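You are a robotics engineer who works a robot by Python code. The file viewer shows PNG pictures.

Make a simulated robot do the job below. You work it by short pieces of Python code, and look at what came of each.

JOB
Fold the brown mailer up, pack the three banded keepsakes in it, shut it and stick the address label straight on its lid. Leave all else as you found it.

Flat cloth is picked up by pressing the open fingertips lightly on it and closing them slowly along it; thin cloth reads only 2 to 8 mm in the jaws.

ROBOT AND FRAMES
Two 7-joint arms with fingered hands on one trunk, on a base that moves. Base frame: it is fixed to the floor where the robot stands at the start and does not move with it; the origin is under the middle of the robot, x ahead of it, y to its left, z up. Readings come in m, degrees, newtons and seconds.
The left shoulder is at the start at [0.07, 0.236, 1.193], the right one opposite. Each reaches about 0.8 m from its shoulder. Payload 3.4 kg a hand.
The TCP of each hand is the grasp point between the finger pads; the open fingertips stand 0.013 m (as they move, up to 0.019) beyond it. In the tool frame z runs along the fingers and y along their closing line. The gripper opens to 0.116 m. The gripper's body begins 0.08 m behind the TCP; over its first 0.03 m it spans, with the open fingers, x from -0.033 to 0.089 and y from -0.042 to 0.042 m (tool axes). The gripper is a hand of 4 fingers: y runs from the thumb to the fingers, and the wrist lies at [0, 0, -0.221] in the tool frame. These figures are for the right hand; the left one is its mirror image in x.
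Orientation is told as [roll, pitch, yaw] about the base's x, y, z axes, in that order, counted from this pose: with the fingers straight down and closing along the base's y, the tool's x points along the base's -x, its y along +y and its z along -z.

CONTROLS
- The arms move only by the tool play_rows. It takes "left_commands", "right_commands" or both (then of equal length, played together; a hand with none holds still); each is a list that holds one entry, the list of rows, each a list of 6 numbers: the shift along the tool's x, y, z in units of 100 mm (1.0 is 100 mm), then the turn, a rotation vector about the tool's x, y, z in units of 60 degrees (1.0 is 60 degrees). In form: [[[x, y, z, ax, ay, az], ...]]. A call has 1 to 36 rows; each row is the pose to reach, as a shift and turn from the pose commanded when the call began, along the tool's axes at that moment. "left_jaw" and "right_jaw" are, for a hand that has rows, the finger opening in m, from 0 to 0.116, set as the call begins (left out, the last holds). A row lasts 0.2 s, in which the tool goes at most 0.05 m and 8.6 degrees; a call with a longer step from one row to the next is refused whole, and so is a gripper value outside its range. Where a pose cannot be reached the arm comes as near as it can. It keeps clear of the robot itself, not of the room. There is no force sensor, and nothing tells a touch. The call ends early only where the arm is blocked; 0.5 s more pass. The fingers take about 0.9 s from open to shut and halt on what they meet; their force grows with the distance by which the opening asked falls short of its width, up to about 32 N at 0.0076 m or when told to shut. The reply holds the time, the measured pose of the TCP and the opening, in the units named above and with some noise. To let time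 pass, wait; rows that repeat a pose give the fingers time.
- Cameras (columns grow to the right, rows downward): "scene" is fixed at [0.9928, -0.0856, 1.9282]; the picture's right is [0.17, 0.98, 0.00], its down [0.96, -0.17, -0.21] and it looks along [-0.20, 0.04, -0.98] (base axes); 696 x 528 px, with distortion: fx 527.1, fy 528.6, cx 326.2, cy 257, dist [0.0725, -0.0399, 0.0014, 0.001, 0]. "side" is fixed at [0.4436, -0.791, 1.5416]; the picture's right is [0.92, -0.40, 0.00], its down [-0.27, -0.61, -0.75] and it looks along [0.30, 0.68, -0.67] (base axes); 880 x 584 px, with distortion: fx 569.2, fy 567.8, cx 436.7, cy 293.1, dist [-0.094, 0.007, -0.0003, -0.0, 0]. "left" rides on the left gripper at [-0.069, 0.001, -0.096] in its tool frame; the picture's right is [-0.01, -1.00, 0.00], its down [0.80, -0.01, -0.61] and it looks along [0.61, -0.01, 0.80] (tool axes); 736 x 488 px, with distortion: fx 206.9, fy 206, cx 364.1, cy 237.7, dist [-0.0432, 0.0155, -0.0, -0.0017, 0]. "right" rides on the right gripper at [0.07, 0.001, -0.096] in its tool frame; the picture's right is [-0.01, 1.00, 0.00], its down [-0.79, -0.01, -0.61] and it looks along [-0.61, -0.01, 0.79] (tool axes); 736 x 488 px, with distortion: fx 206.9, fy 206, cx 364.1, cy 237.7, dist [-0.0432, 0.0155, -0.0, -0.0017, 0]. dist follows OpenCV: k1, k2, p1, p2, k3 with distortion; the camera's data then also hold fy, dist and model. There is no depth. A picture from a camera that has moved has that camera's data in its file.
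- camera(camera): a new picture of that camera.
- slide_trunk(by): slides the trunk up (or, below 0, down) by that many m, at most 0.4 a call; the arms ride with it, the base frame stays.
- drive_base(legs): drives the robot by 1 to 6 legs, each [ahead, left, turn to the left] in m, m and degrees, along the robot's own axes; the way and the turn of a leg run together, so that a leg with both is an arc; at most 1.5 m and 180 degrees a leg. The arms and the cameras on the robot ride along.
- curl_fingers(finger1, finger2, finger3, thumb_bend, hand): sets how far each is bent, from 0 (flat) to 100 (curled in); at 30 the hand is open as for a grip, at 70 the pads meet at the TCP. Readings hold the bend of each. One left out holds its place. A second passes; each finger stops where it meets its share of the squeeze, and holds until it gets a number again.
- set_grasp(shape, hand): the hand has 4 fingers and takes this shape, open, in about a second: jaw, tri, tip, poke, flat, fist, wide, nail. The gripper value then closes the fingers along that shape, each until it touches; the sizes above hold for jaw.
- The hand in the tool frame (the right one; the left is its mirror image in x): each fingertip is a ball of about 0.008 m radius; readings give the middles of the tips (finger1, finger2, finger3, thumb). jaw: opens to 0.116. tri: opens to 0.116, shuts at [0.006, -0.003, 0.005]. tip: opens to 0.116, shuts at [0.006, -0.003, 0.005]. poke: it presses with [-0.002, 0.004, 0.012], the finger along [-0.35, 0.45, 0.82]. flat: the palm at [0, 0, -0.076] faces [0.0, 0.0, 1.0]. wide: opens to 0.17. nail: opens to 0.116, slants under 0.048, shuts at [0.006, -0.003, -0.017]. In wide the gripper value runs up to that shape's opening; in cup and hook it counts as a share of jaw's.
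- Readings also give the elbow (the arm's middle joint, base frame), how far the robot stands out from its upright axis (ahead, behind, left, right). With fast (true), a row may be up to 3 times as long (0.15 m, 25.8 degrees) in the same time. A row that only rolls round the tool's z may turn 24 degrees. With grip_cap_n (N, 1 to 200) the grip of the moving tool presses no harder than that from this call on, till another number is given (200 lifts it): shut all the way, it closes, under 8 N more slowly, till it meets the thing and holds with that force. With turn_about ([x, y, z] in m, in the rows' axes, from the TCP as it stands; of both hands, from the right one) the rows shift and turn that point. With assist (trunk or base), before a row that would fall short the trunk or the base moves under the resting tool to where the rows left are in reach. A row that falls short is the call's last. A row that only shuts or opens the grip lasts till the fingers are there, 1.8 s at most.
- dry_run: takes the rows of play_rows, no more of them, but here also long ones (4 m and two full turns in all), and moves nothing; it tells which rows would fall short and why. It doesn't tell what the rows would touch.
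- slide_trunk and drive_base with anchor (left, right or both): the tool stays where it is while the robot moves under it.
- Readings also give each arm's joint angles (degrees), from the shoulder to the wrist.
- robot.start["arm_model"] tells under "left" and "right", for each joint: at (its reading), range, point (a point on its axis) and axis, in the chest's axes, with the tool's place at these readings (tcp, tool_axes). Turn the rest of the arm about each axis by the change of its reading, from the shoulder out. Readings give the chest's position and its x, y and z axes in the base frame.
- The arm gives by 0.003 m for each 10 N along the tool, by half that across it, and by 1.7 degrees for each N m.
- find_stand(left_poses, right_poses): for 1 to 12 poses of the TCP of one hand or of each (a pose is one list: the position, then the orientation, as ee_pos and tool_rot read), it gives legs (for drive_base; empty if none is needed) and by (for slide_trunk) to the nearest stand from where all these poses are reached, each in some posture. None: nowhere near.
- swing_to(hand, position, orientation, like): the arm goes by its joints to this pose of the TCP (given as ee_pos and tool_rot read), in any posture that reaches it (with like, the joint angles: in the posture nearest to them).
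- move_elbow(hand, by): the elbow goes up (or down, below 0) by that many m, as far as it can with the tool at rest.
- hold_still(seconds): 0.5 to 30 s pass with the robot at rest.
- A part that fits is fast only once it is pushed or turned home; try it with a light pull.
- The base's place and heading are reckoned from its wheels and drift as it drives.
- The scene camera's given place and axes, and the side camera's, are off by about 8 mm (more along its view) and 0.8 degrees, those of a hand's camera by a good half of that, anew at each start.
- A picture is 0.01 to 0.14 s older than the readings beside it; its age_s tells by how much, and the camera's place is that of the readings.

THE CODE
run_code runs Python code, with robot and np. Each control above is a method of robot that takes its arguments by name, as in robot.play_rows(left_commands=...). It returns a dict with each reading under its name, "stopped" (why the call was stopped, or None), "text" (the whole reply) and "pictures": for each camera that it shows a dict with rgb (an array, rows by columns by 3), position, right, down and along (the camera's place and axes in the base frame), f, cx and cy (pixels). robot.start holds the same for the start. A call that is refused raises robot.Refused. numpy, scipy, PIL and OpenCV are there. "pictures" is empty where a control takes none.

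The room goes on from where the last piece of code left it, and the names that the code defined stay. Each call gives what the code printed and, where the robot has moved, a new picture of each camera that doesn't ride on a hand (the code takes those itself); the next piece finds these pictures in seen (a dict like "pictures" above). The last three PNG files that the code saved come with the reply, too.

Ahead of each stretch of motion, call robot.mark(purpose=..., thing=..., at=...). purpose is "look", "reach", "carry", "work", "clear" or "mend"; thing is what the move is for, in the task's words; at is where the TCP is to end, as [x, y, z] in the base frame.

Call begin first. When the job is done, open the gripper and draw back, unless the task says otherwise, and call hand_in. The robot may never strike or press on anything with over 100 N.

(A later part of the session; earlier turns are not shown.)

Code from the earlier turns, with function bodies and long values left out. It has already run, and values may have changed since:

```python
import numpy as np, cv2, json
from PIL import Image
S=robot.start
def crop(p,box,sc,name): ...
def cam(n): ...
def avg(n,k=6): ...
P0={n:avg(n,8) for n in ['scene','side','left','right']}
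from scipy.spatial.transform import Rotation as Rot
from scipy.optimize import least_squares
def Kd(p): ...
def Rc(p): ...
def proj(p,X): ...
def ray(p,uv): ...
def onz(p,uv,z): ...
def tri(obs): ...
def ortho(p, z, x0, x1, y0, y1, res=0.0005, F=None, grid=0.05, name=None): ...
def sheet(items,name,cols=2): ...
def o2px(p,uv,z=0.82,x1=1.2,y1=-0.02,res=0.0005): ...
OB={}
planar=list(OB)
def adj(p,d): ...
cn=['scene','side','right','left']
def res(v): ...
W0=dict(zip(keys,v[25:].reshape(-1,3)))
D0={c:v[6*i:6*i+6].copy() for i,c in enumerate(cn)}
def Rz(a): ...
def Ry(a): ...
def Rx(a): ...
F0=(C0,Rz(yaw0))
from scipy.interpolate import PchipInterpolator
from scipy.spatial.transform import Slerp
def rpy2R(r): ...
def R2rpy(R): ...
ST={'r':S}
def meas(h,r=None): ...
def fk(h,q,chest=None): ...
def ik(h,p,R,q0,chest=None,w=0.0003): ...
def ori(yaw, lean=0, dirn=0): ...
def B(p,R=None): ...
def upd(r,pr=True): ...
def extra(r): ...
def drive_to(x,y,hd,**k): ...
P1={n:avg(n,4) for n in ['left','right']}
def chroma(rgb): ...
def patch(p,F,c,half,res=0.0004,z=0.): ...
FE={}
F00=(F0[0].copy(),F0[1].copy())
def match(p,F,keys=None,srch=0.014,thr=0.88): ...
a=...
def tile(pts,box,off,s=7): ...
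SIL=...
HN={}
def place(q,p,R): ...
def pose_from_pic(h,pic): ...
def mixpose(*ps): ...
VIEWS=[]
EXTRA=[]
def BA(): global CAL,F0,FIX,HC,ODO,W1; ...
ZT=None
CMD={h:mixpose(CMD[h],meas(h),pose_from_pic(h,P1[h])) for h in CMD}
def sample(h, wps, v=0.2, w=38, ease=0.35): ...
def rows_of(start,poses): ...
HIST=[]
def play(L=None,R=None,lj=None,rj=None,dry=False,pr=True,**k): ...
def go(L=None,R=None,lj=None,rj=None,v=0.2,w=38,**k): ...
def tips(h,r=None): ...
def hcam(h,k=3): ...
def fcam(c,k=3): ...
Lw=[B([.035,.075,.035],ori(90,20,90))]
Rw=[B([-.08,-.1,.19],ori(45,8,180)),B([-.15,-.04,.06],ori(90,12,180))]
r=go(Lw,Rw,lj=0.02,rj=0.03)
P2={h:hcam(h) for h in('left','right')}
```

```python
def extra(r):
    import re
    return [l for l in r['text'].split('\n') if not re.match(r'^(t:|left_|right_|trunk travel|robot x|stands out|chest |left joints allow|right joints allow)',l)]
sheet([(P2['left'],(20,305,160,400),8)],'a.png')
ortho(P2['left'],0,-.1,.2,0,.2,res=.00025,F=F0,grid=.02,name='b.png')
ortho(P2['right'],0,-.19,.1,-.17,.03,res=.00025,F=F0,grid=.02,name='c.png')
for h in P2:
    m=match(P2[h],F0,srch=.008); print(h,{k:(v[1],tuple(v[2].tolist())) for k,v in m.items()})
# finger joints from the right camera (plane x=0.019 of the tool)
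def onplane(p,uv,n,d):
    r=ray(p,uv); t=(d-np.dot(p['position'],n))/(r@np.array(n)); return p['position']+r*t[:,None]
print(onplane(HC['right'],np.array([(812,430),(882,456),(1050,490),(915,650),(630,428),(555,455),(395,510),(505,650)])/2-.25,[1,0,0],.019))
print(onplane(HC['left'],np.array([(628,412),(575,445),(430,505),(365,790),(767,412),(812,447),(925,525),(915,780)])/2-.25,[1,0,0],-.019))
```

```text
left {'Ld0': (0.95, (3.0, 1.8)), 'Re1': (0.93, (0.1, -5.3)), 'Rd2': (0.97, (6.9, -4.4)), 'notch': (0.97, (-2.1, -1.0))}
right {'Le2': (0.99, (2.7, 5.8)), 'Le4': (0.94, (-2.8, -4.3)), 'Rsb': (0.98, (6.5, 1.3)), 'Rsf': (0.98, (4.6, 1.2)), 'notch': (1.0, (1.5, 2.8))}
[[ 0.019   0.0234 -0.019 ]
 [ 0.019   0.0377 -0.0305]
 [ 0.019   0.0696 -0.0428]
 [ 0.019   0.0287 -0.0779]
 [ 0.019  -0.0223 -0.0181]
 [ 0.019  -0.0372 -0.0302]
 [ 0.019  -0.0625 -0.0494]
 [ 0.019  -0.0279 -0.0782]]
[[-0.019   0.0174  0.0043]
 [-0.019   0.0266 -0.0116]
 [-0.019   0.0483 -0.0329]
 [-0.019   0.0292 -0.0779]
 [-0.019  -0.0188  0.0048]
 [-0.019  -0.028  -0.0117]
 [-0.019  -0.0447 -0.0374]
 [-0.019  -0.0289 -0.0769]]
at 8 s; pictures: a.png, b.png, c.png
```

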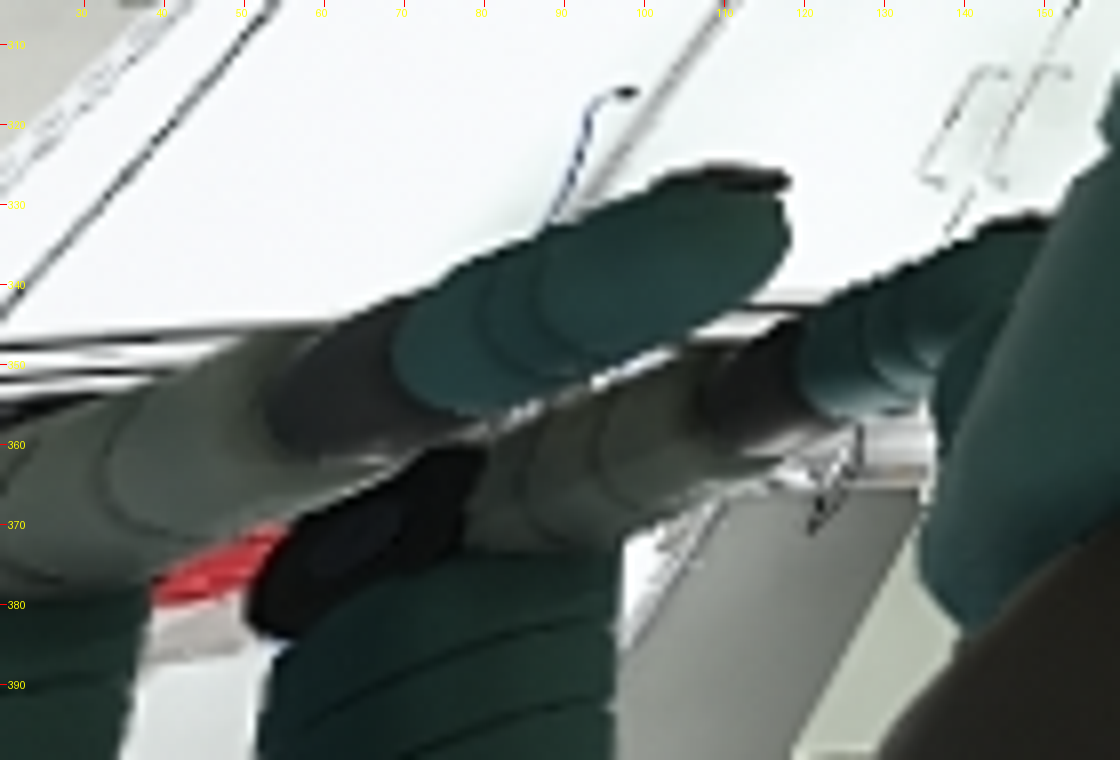

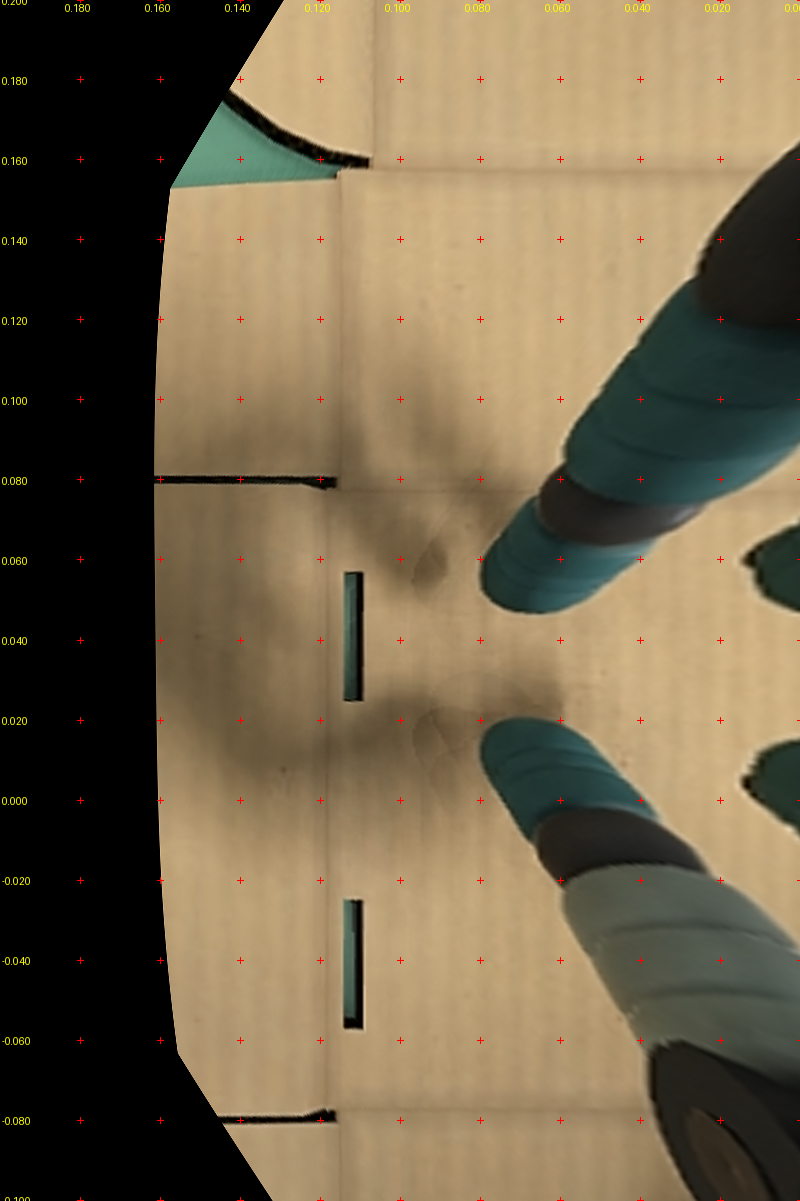

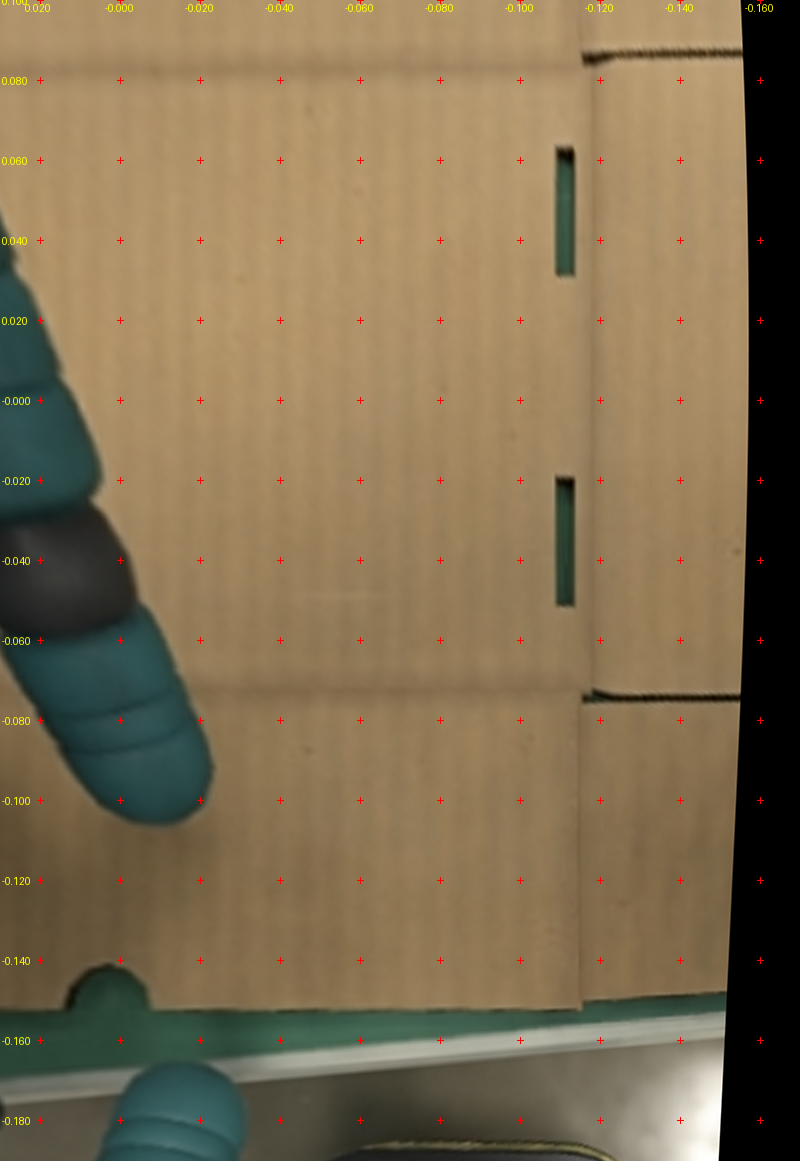

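```python
def o2p(p,uv,x1,y1,res,F=None,z=0):
    F=F or F0; return proj(p,F[1]@np.array([x1-uv[1]*res,y1-uv[0]*res,z])+F[0])[0]
obl={'Lsb':o2p(P2['left'],(353.5,636.5),.2,.2,.00025),'Lsf':o2p(P2['left'],(353.5,964.5),.2,.2,.00025),'Rsb':(360.5,291)}
obr={'Rsb':o2p(P2['right'],(565,211.5),.1,.03,.00025),'Rsf':o2p(P2['right'],(565,541.5),.1,.03,.00025)}
m=match(P2['right'],F0,srch=.01); obr.update({k:m[k][0] for k in('notch','Le2') if k in m})
m=match(P2['left'],F0,srch=.01); obl.update({k:m[k][0] for k in('notch',) if k in m})
VIEWS.append(dict(c='left',ob=obl,ep=1,pose=mixpose(P2['left']['pose'],CMD['left']))); VIEWS.append(dict(c='right',ob=obr,ep=1,pose=mixpose(P2['right']['pose'],CMD['right'])))
BA()
for h in P2:
    print(h,'pic',F0[1].T@(pose_from_pic(h,cam(h))[0]-CMD[h][0]),'fk',F0[1].T@(fk(h,ST['r'][h+'_joint angles'])[0]-CMD[h][0]),'meas',F0[1].T@(meas(h)[0]-CMD[h][0]))
q=place(HC['left'],*P2['left']['pose']); p,R=P2['right']['pose']; qt=place(q,-R.T@p,R.T)
pts=np.array([(790,182),(755,170),(720,163),(690,170),(650,188),(760,190),(790,240),(765,290),(690,335),(600,205),(540,232)])/8-.5+np.array([20,305])
print(onplane(qt,pts,[1,0,0],-.0181))
```

```text
z 0.8225492780566238 0.0009443162335131957 odo [ 0.0025 -0.0029 -0.0066] rad 0.007569798960260085 rms 0.4904009216163568
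scene [-0.0016  0.0002  0.007 ] [0.0726 0.1612 0.0047]
side [ 0.0011 -0.0059  0.0016] [-0.1618  0.0043  0.1288]
right [ 0.0023  0.0022 -0.0123] [ 0.1862  0.0824 -0.3404]
left [-0.0023 -0.0093  0.0046] [0.1544 0.0792 0.0093]
blank [ 0.7976 -0.3566  2.4969  0.9973] 0.0013931657957937382
left pic [ 0.0006  0.0005 -0.003 ] fk [-0.0031 -0.001  -0.0004] meas [-0.0003  0.     -0.0014]
right pic [-0.0022 -0.0014  0.0024] fk [-0.0052 -0.0009  0.0028] meas [-0.003   0.0003  0.0015]
[[-0.0181  0.0192 -0.0071]
 [-0.0181  0.024  -0.0068]
 [-0.0181  0.0283 -0.007 ]
 [-0.0181  0.0308 -0.0082]
 [-0.0181  0.0332 -0.0106]
 [-0.0181  0.0217 -0.0085]
 [-0.0181  0.0142 -0.012 ]
 [-0.0181  0.0125 -0.0166]
 [-0.0181  0.0163 -0.0216]
 [-0.0181  0.0367 -0.013 ]
 [-0.0181  0.0402 -0.0163]]
at 8 s; pictures: none, as the robot has not moved
```

```python
def sync(h,g=1.0,pic=True):
    ps=[meas(h)]+([pose_from_pic(h,cam(h))] if pic else []); m=mixpose(*ps)
    CMD[h]=(CMD[h][0]+g*(m[0]-CMD[h][0]),Rot.from_rotvec(g*Rot.from_matrix(m[1]@CMD[h][1].T).as_rotvec()).as_matrix()@CMD[h][1])
def AT(pt,P,R,v=None):
    o=B(np.array(P,float)-R@np.array(pt,float),R); return o if v is None else o+(v,)
for h in CMD: sync(h,.7)
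NP=np.array([0,.0235,-.018]); Rn=ori(90,10,180)
Lw=[B([.035,.08,.0155],ori(90,20,90))+(.04,)]
Rw=[AT(NP,[-.166,-.002,.022],Rn,.1),AT(NP,[-.165,-.002,.0052],Rn,.03),AT(NP,[-.1565,-.002,.0052],Rn,.015)]
robot.mark(purpose='reach',thing='front wall of the brown mailer',at=Rw[-1][0].tolist())
r=go(Lw,Rw)
print(tips('left'),tips('right'),r['left_fingertips'],r['right_fingertips'],sep='\n')
def look(names=('left','right')):
    global PH
    PH={h:hcam(h) for h in('left','right')}
    for h,n in zip(names,'ab'):
        Image.fromarray(PH[h]['rgb']).rotate(180).resize((1472,976),Image.BICUBIC).save(n+'.png')
def zoom(p,P,half,s):
    u,v=proj(p,B(P))[0].round().astype(int); return (p,(u-half[0],v-half[1],u+half[0],v+half[1]),s)
look()
sheet([zoom(PH['left'],[-.15,0,.01],(70,45),7),zoom(PH['right'],[-.15,0,.0],(70,50),7)],'c.png',1)
```

```text
left B [0.0346 0.0808 0.0214] err mm [-0.4  0.8  5.9] rot [ 0.2  0.  -0.1] open 0.0199 q [ 66.  39. -84.  95. -98.  66.  53.]
right B [-0.1328 -0.0015 -0.0065] err mm [-2.6  0.5  1.9] rot [0.3 0.2 0.2] open 0.0301 q [  71.   19. -106.  119. -126.   82.  106.]
t 11.2 stopped None
[[0.0179 0.0969 0.0101]
 [0.0178 0.0611 0.024 ]
 [0.0514 0.061  0.0242]
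 [0.0521 0.0966 0.0105]]
[[-0.1597 -0.0209  0.0076]
 [-0.1586  0.0168  0.0062]
 [-0.1137  0.0165  0.015 ]
 [-0.113  -0.0202  0.0141]]
[[-0.019, 0.0168, 0.0051], [0.0194, 0.0168, 0.0042], [0.0195, -0.0168, 0.004], [-0.0186, -0.0174, 0.0048]]
[[0.0192, 0.0241, -0.0186], [-0.0185, 0.0232, -0.0168], [-0.0181, -0.0225, -0.0179], [0.0186, -0.023, -0.0171]]
at 11 s; pictures: scene, side, a.png, b.png, c.png
```

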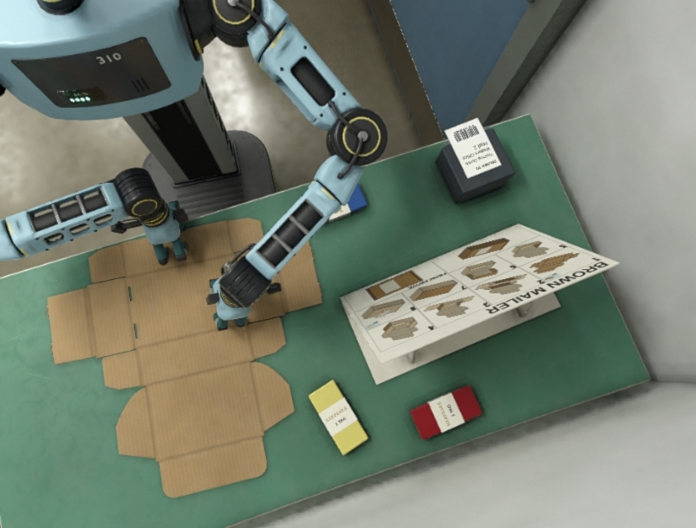

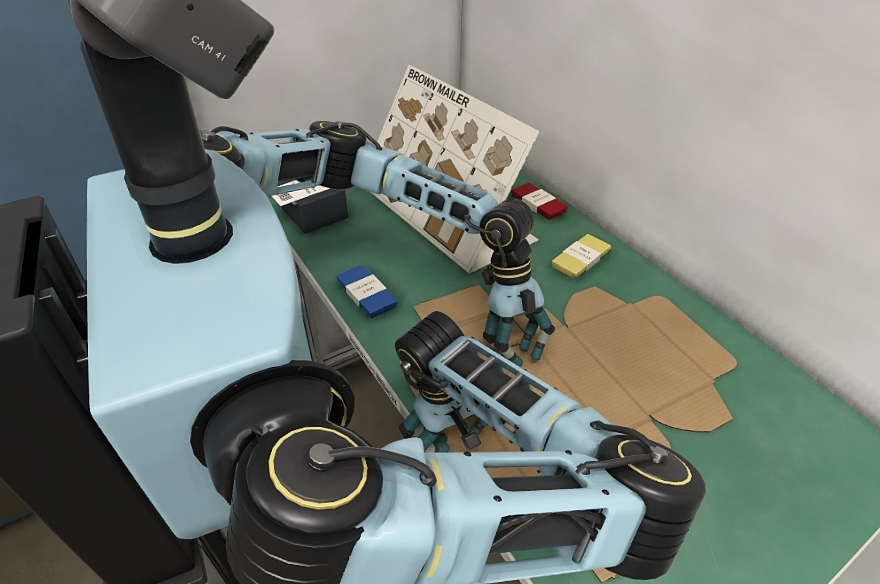

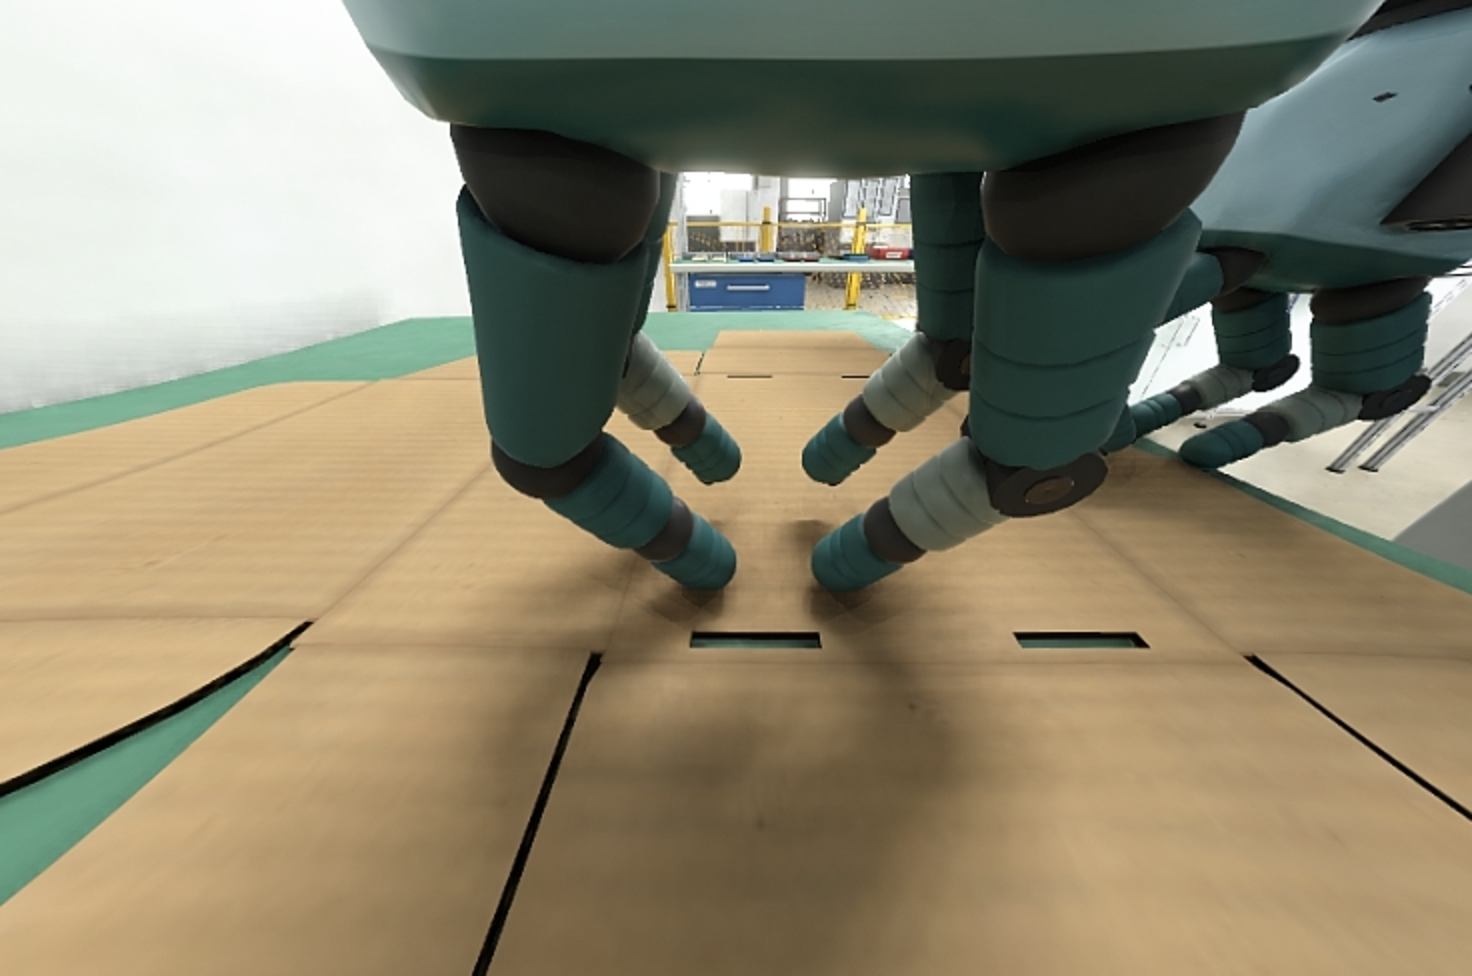

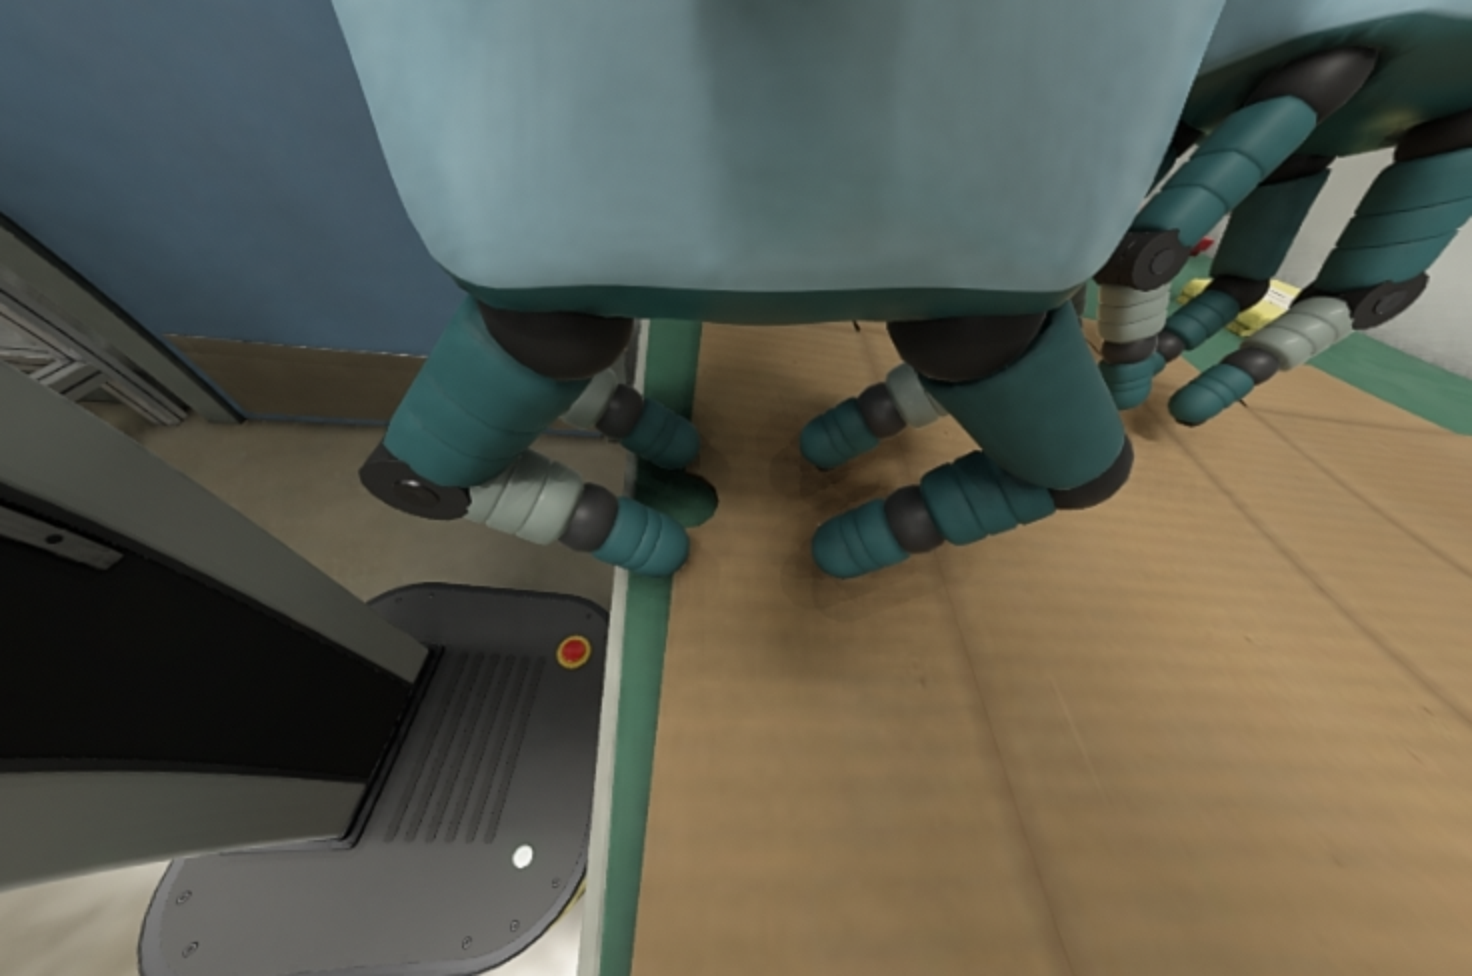

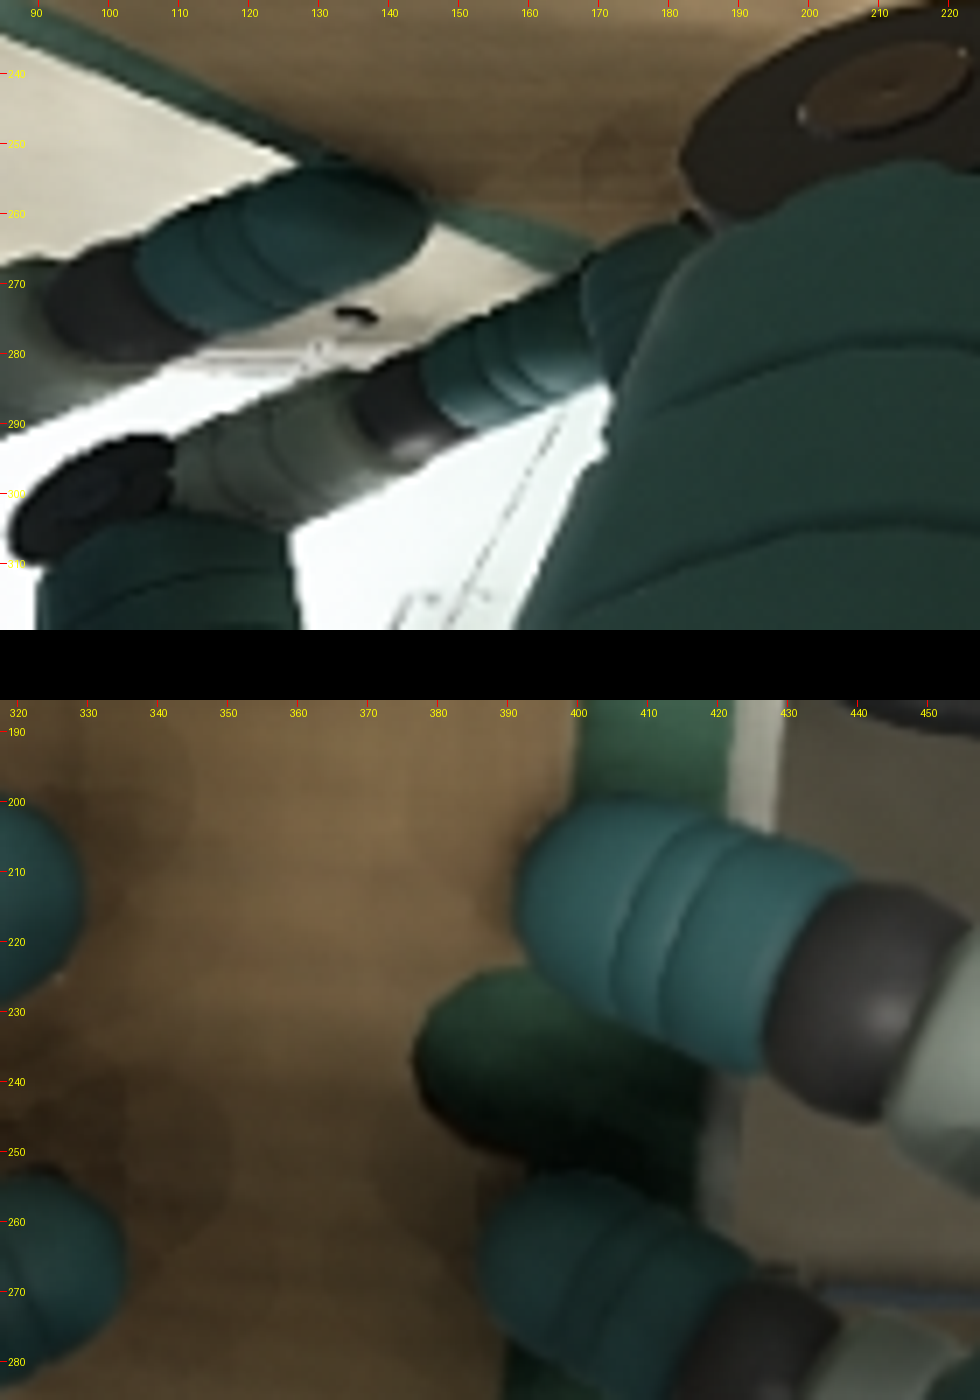

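```python
def toB(pose): return F0[1].T@(pose[0]-F0[0]),F0[1].T@pose[1]
def rotB(pose,c,axis,ang,shift=(0,0,0)):
    p,R=toB(pose); Q=Rot.from_rotvec(np.array(axis,float)*np.radians(ang)).as_matrix(); c=np.array(c,float)
    return B(c+Q@(p+np.array(shift)-c),Q@R)
c0=CMD['right']
Rw=[rotB(c0,[-.0757,0,0],[0,1,0],a,(s,0,0))+(.025,) for a,s in((3,.001),(8,.001),(15,.001))]
Lw=[(CMD['left'][0]+[0,0,.0012],CMD['left'][1],.01)]
robot.mark(purpose='work',thing='front wall of the brown mailer',at=Rw[-1][0].tolist())
r=go(Lw,Rw,w=15)
print(tips('right'))
look()
sheet([zoom(PH['left'],[-.15,0,.02],(70,45),7),zoom(PH['right'],[-.15,0,.02],(70,50),7)],'c.png',1)
```

```text
left B [0.0351 0.0808 0.0216] err mm [0.1 0.8 4.9] rot [-0.   0.1 -0. ] open 0.0202 q [ 66.  40. -84.  96. -98.  66.  53.]
right B [-0.1293 -0.0019  0.0046] err mm [ 0.3  0.1 -1.1] rot [0.3 0.1 0.3] open 0.0296 q [  71.   20.  -99.  111. -108.   82.   92.]
t 13.3 stopped None
[[-0.1503 -0.0209  0.025 ]
 [-0.151   0.0164  0.0234]
 [-0.1054  0.0163  0.0205]
 [-0.1048 -0.0204  0.0194]]
at 13 s; pictures: scene, side, a.png, b.png, c.png
```

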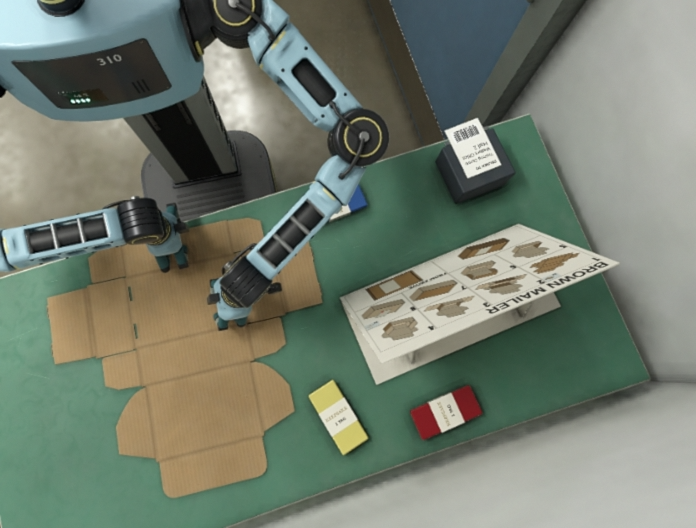

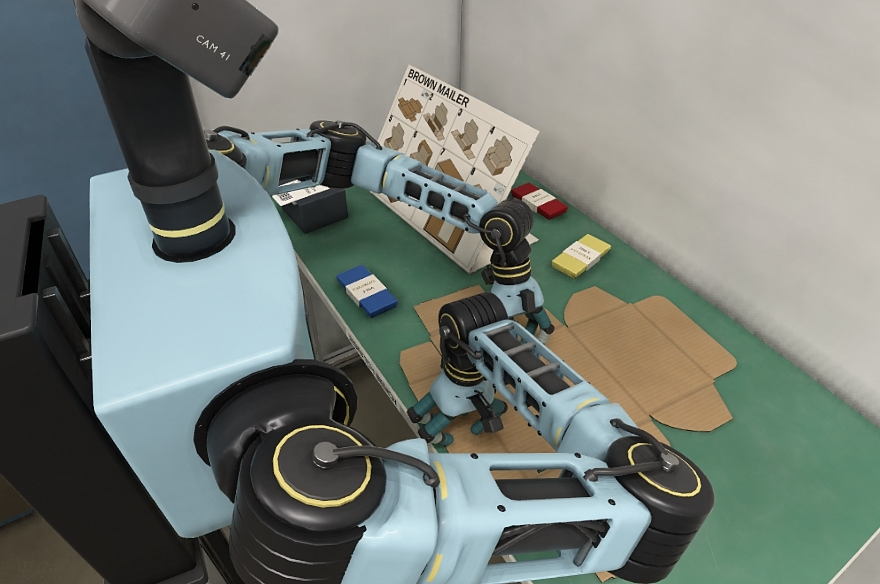

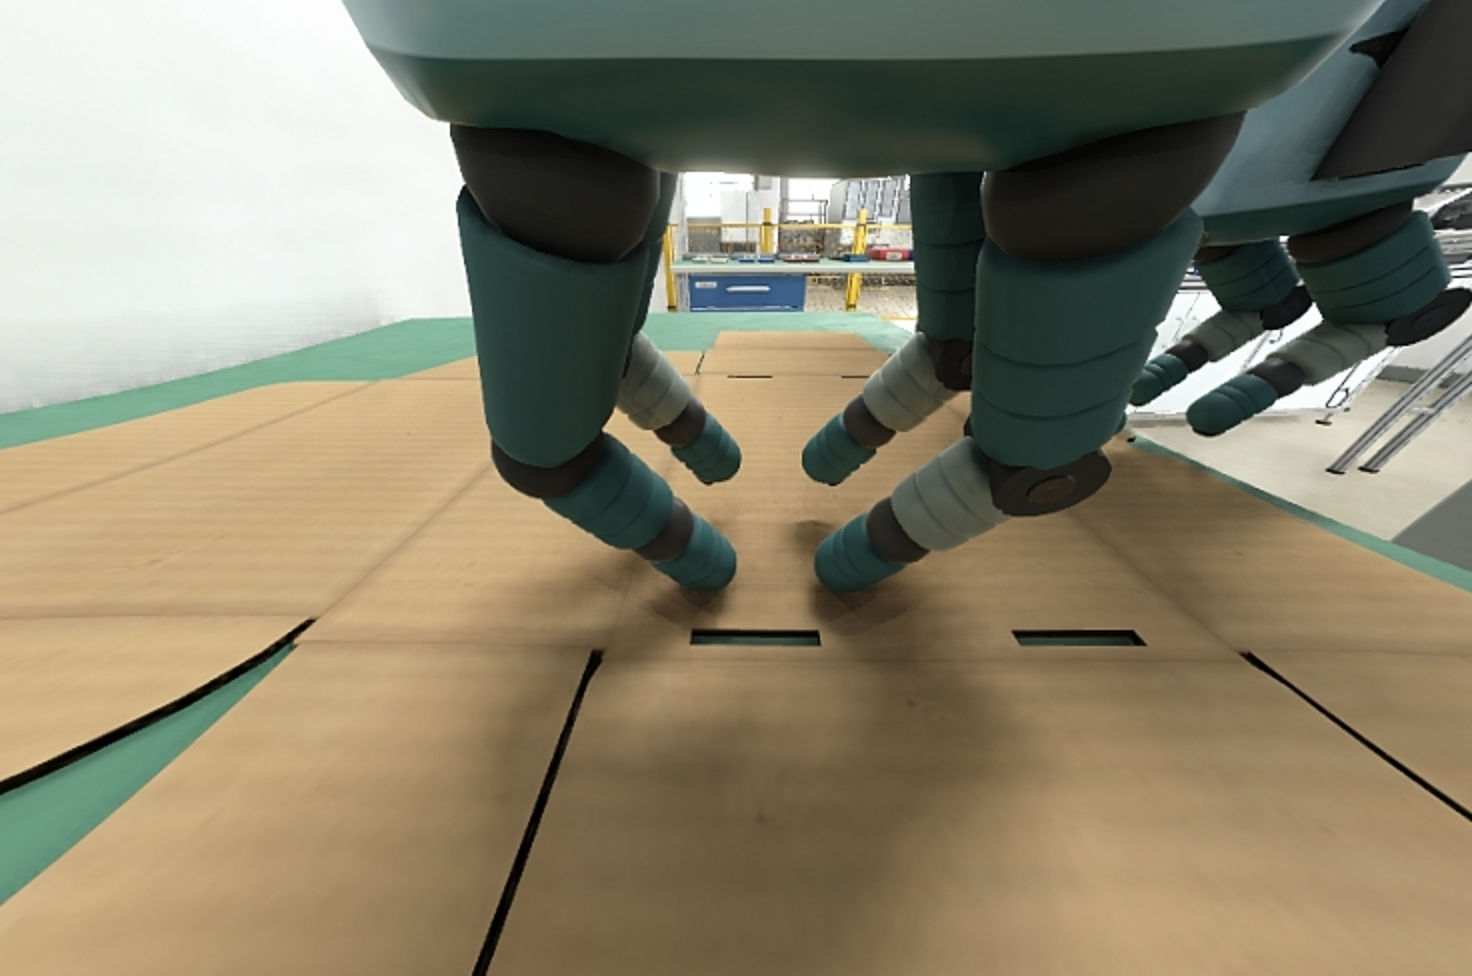

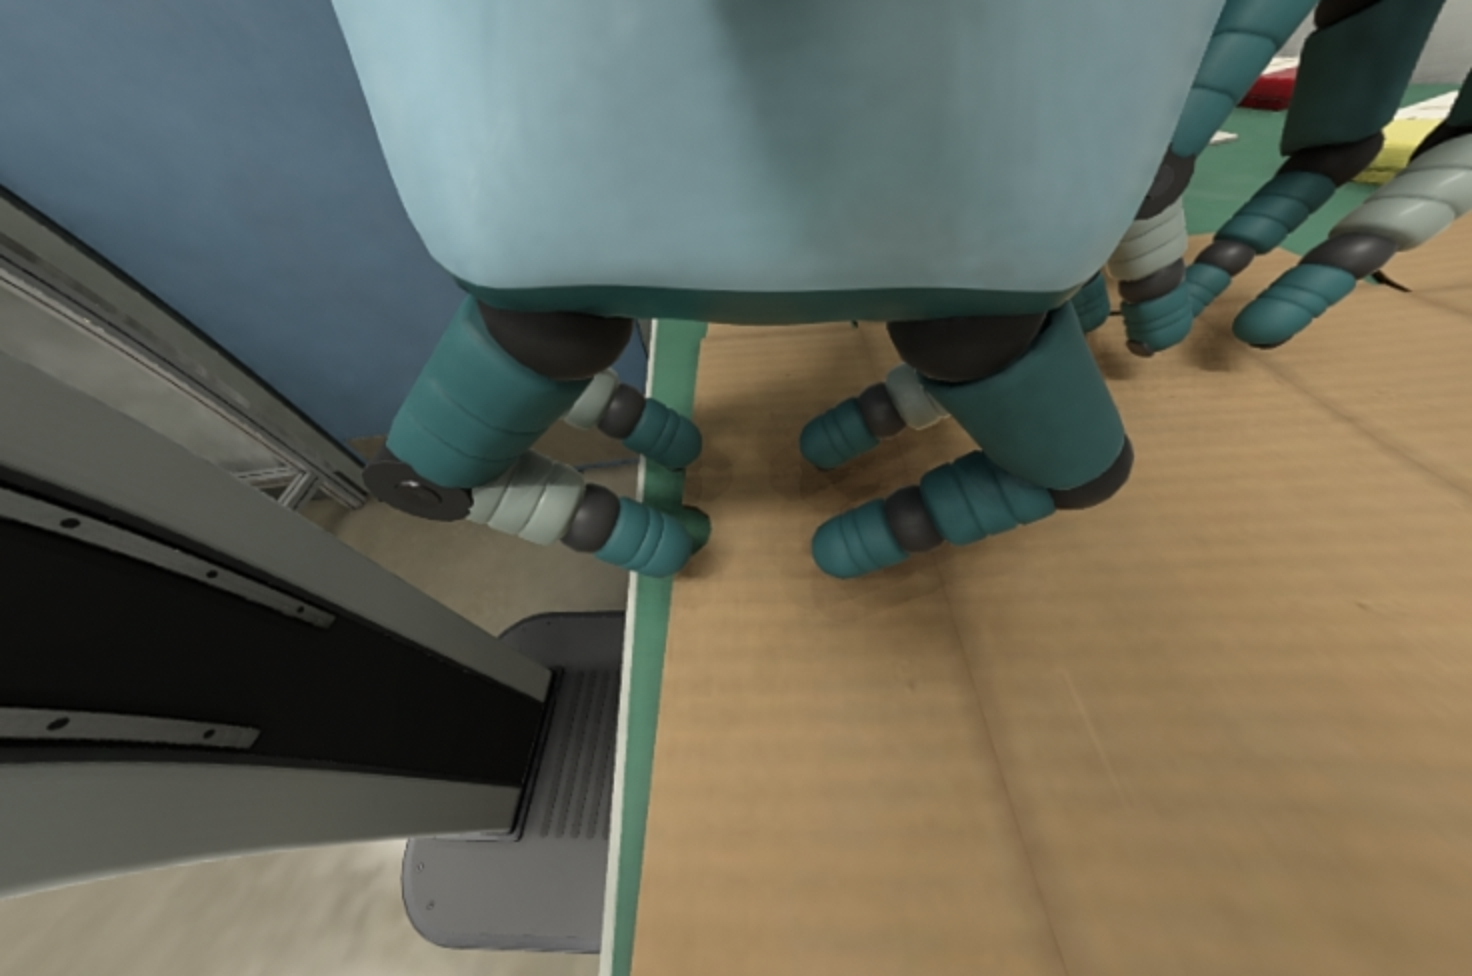

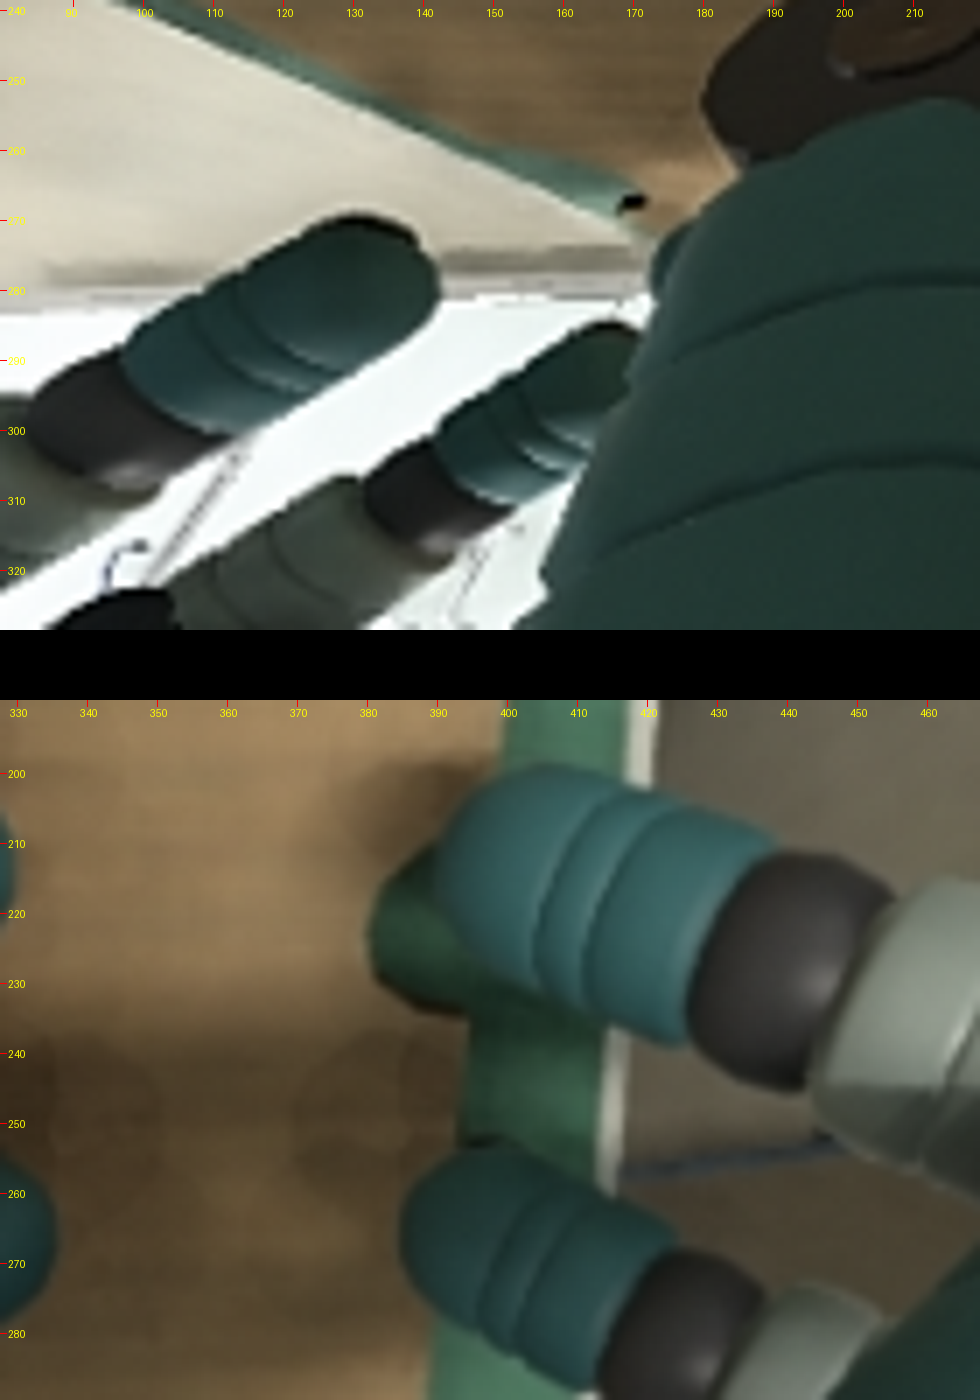

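```python
sc0=dict(FIX['scene']); sc0['rgb']=P0['scene']['rgb']; sd0=dict(FIX['side']); sd0['rgb']=P0['side']['rgb']
ZTAB=F0[0][2]-.0025
# bright trim line of the table's front edge in the scene picture
g=sc0['rgb'].astype(float); pts=[]
for u in list(range(2,85,6))+list(range(235,420,10)):
    v0=277.5-(u)*(277.5-114.5)/530.5; vs=np.arange(int(v0)-5,int(v0)+6); b=g[vs,u].min(1); k=b.argmax()
    if 0<k<10: pts.append((u,vs[k]+.5*(b[k-1]-b[k+1])/(b[k-1]-2*b[k]+b[k+1])))
E=onz(sc0,pts,ZTAB-.002); co=np.polyfit(E[:,1],E[:,0],1); print(co,np.degrees(np.arctan(-co[0])),np.abs(np.polyval(co,E[:,1])-E[:,0]).max())
TN=np.array([1,-co[0],0])/np.hypot(1,co[0]); TD=TN@np.array([co[1],0,0])
def inside(P): return np.atleast_2d(P)@TN-TD
print('edge now',inside(B([0,0,0])),inside(B([-.1535,0,0])))
q=PH['right']; print('right cam edge',inside(onz(q,[(417,200),(421,200),(413,250)],ZTAB)))
q=place(HC['right'],*VIEWS[5]['pose']); print('table right corners',onz(q,[(136,4),(296,305)],ZTAB))
x,y,hd=ST['r']['robot x, y, heading']; c=np.array([x,y,0])
for back,turn in((.065,-10),(.06,-12),(.07,-9)):
    M=lambda P:Rz(turn)@(B(P)-c)+c-back*Rz(hd)[:,0]
    print(back,turn,M([0,0,0]),[float(inside(M(P))[0].round(3)) for P in([-.1535,-.05,0],[-.0757,-.118,0],[-.07,-.28,0],[-.07,.28,0])])
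```

```text
[-0.137   0.5786] 7.798565767504829 0.0005732303697602026
edge now [0.1686] [0.0157]
right cam edge [ 0.002  -0.0006  0.0023]
table right corners [[ 0.6914 -0.8146  0.82  ]
 [ 1.2914 -0.7278  0.82  ]]
0.065 -10 [ 0.7281 -0.4352  0.8225] [-0.072, -0.015, -0.052, 0.095]
0.06 -12 [ 0.7306 -0.4502  0.8225] [-0.072, -0.018, -0.061, 0.106]
0.07 -9 [ 0.7242 -0.4278  0.8225] [-0.075, -0.016, -0.051, 0.087]
at 13 s; pictures: none, as the robot has not moved
```

```python
def drive(leg,**k):
    a=np.array(ST['r']['robot x, y, heading']); r=robot.drive_base(legs=leg if isinstance(leg[0],list) else [leg],**k); b=np.array(r['robot x, y, heading']); Q=Rz(b[2]-a[2])
    for h in CMD:
        if k.get('anchor') not in(h,'both'): CMD[h]=(Q@(CMD[h][0]-np.r_[a[:2],0])+np.r_[b[:2],0],Q@CMD[h][1])
    print(b,extra(r)); return upd(r)
t=c-0.053*Rz(hd)[:,0]; leg=drive_to(t[0],t[1],hd-10)
robot.mark(purpose='carry',thing='brown mailer',at=(Rz(-10)@(CMD['left'][0]-c)+t).tolist())
r=drive(leg)
look()
```

```text
[ 0.3008 -0.3727 -8.6   ] []
left B [-0.0139 -0.0045  0.0209] err mm [3.5 4.5 4.2] rot [0.1 0.1 0.1] open 0.0201 q [ 66.  40. -84.  96. -98.  66.  53.]
right B [-0.1901 -0.0563  0.0039] err mm [ 4.1  3.4 -1.8] rot [0.3 0.2 0.4] open 0.0296 q [  71.   20.  -99.  111. -108.   82.   92.]
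t 15.4 stopped None
at 15 s; pictures: scene, side, a.png, b.png
```

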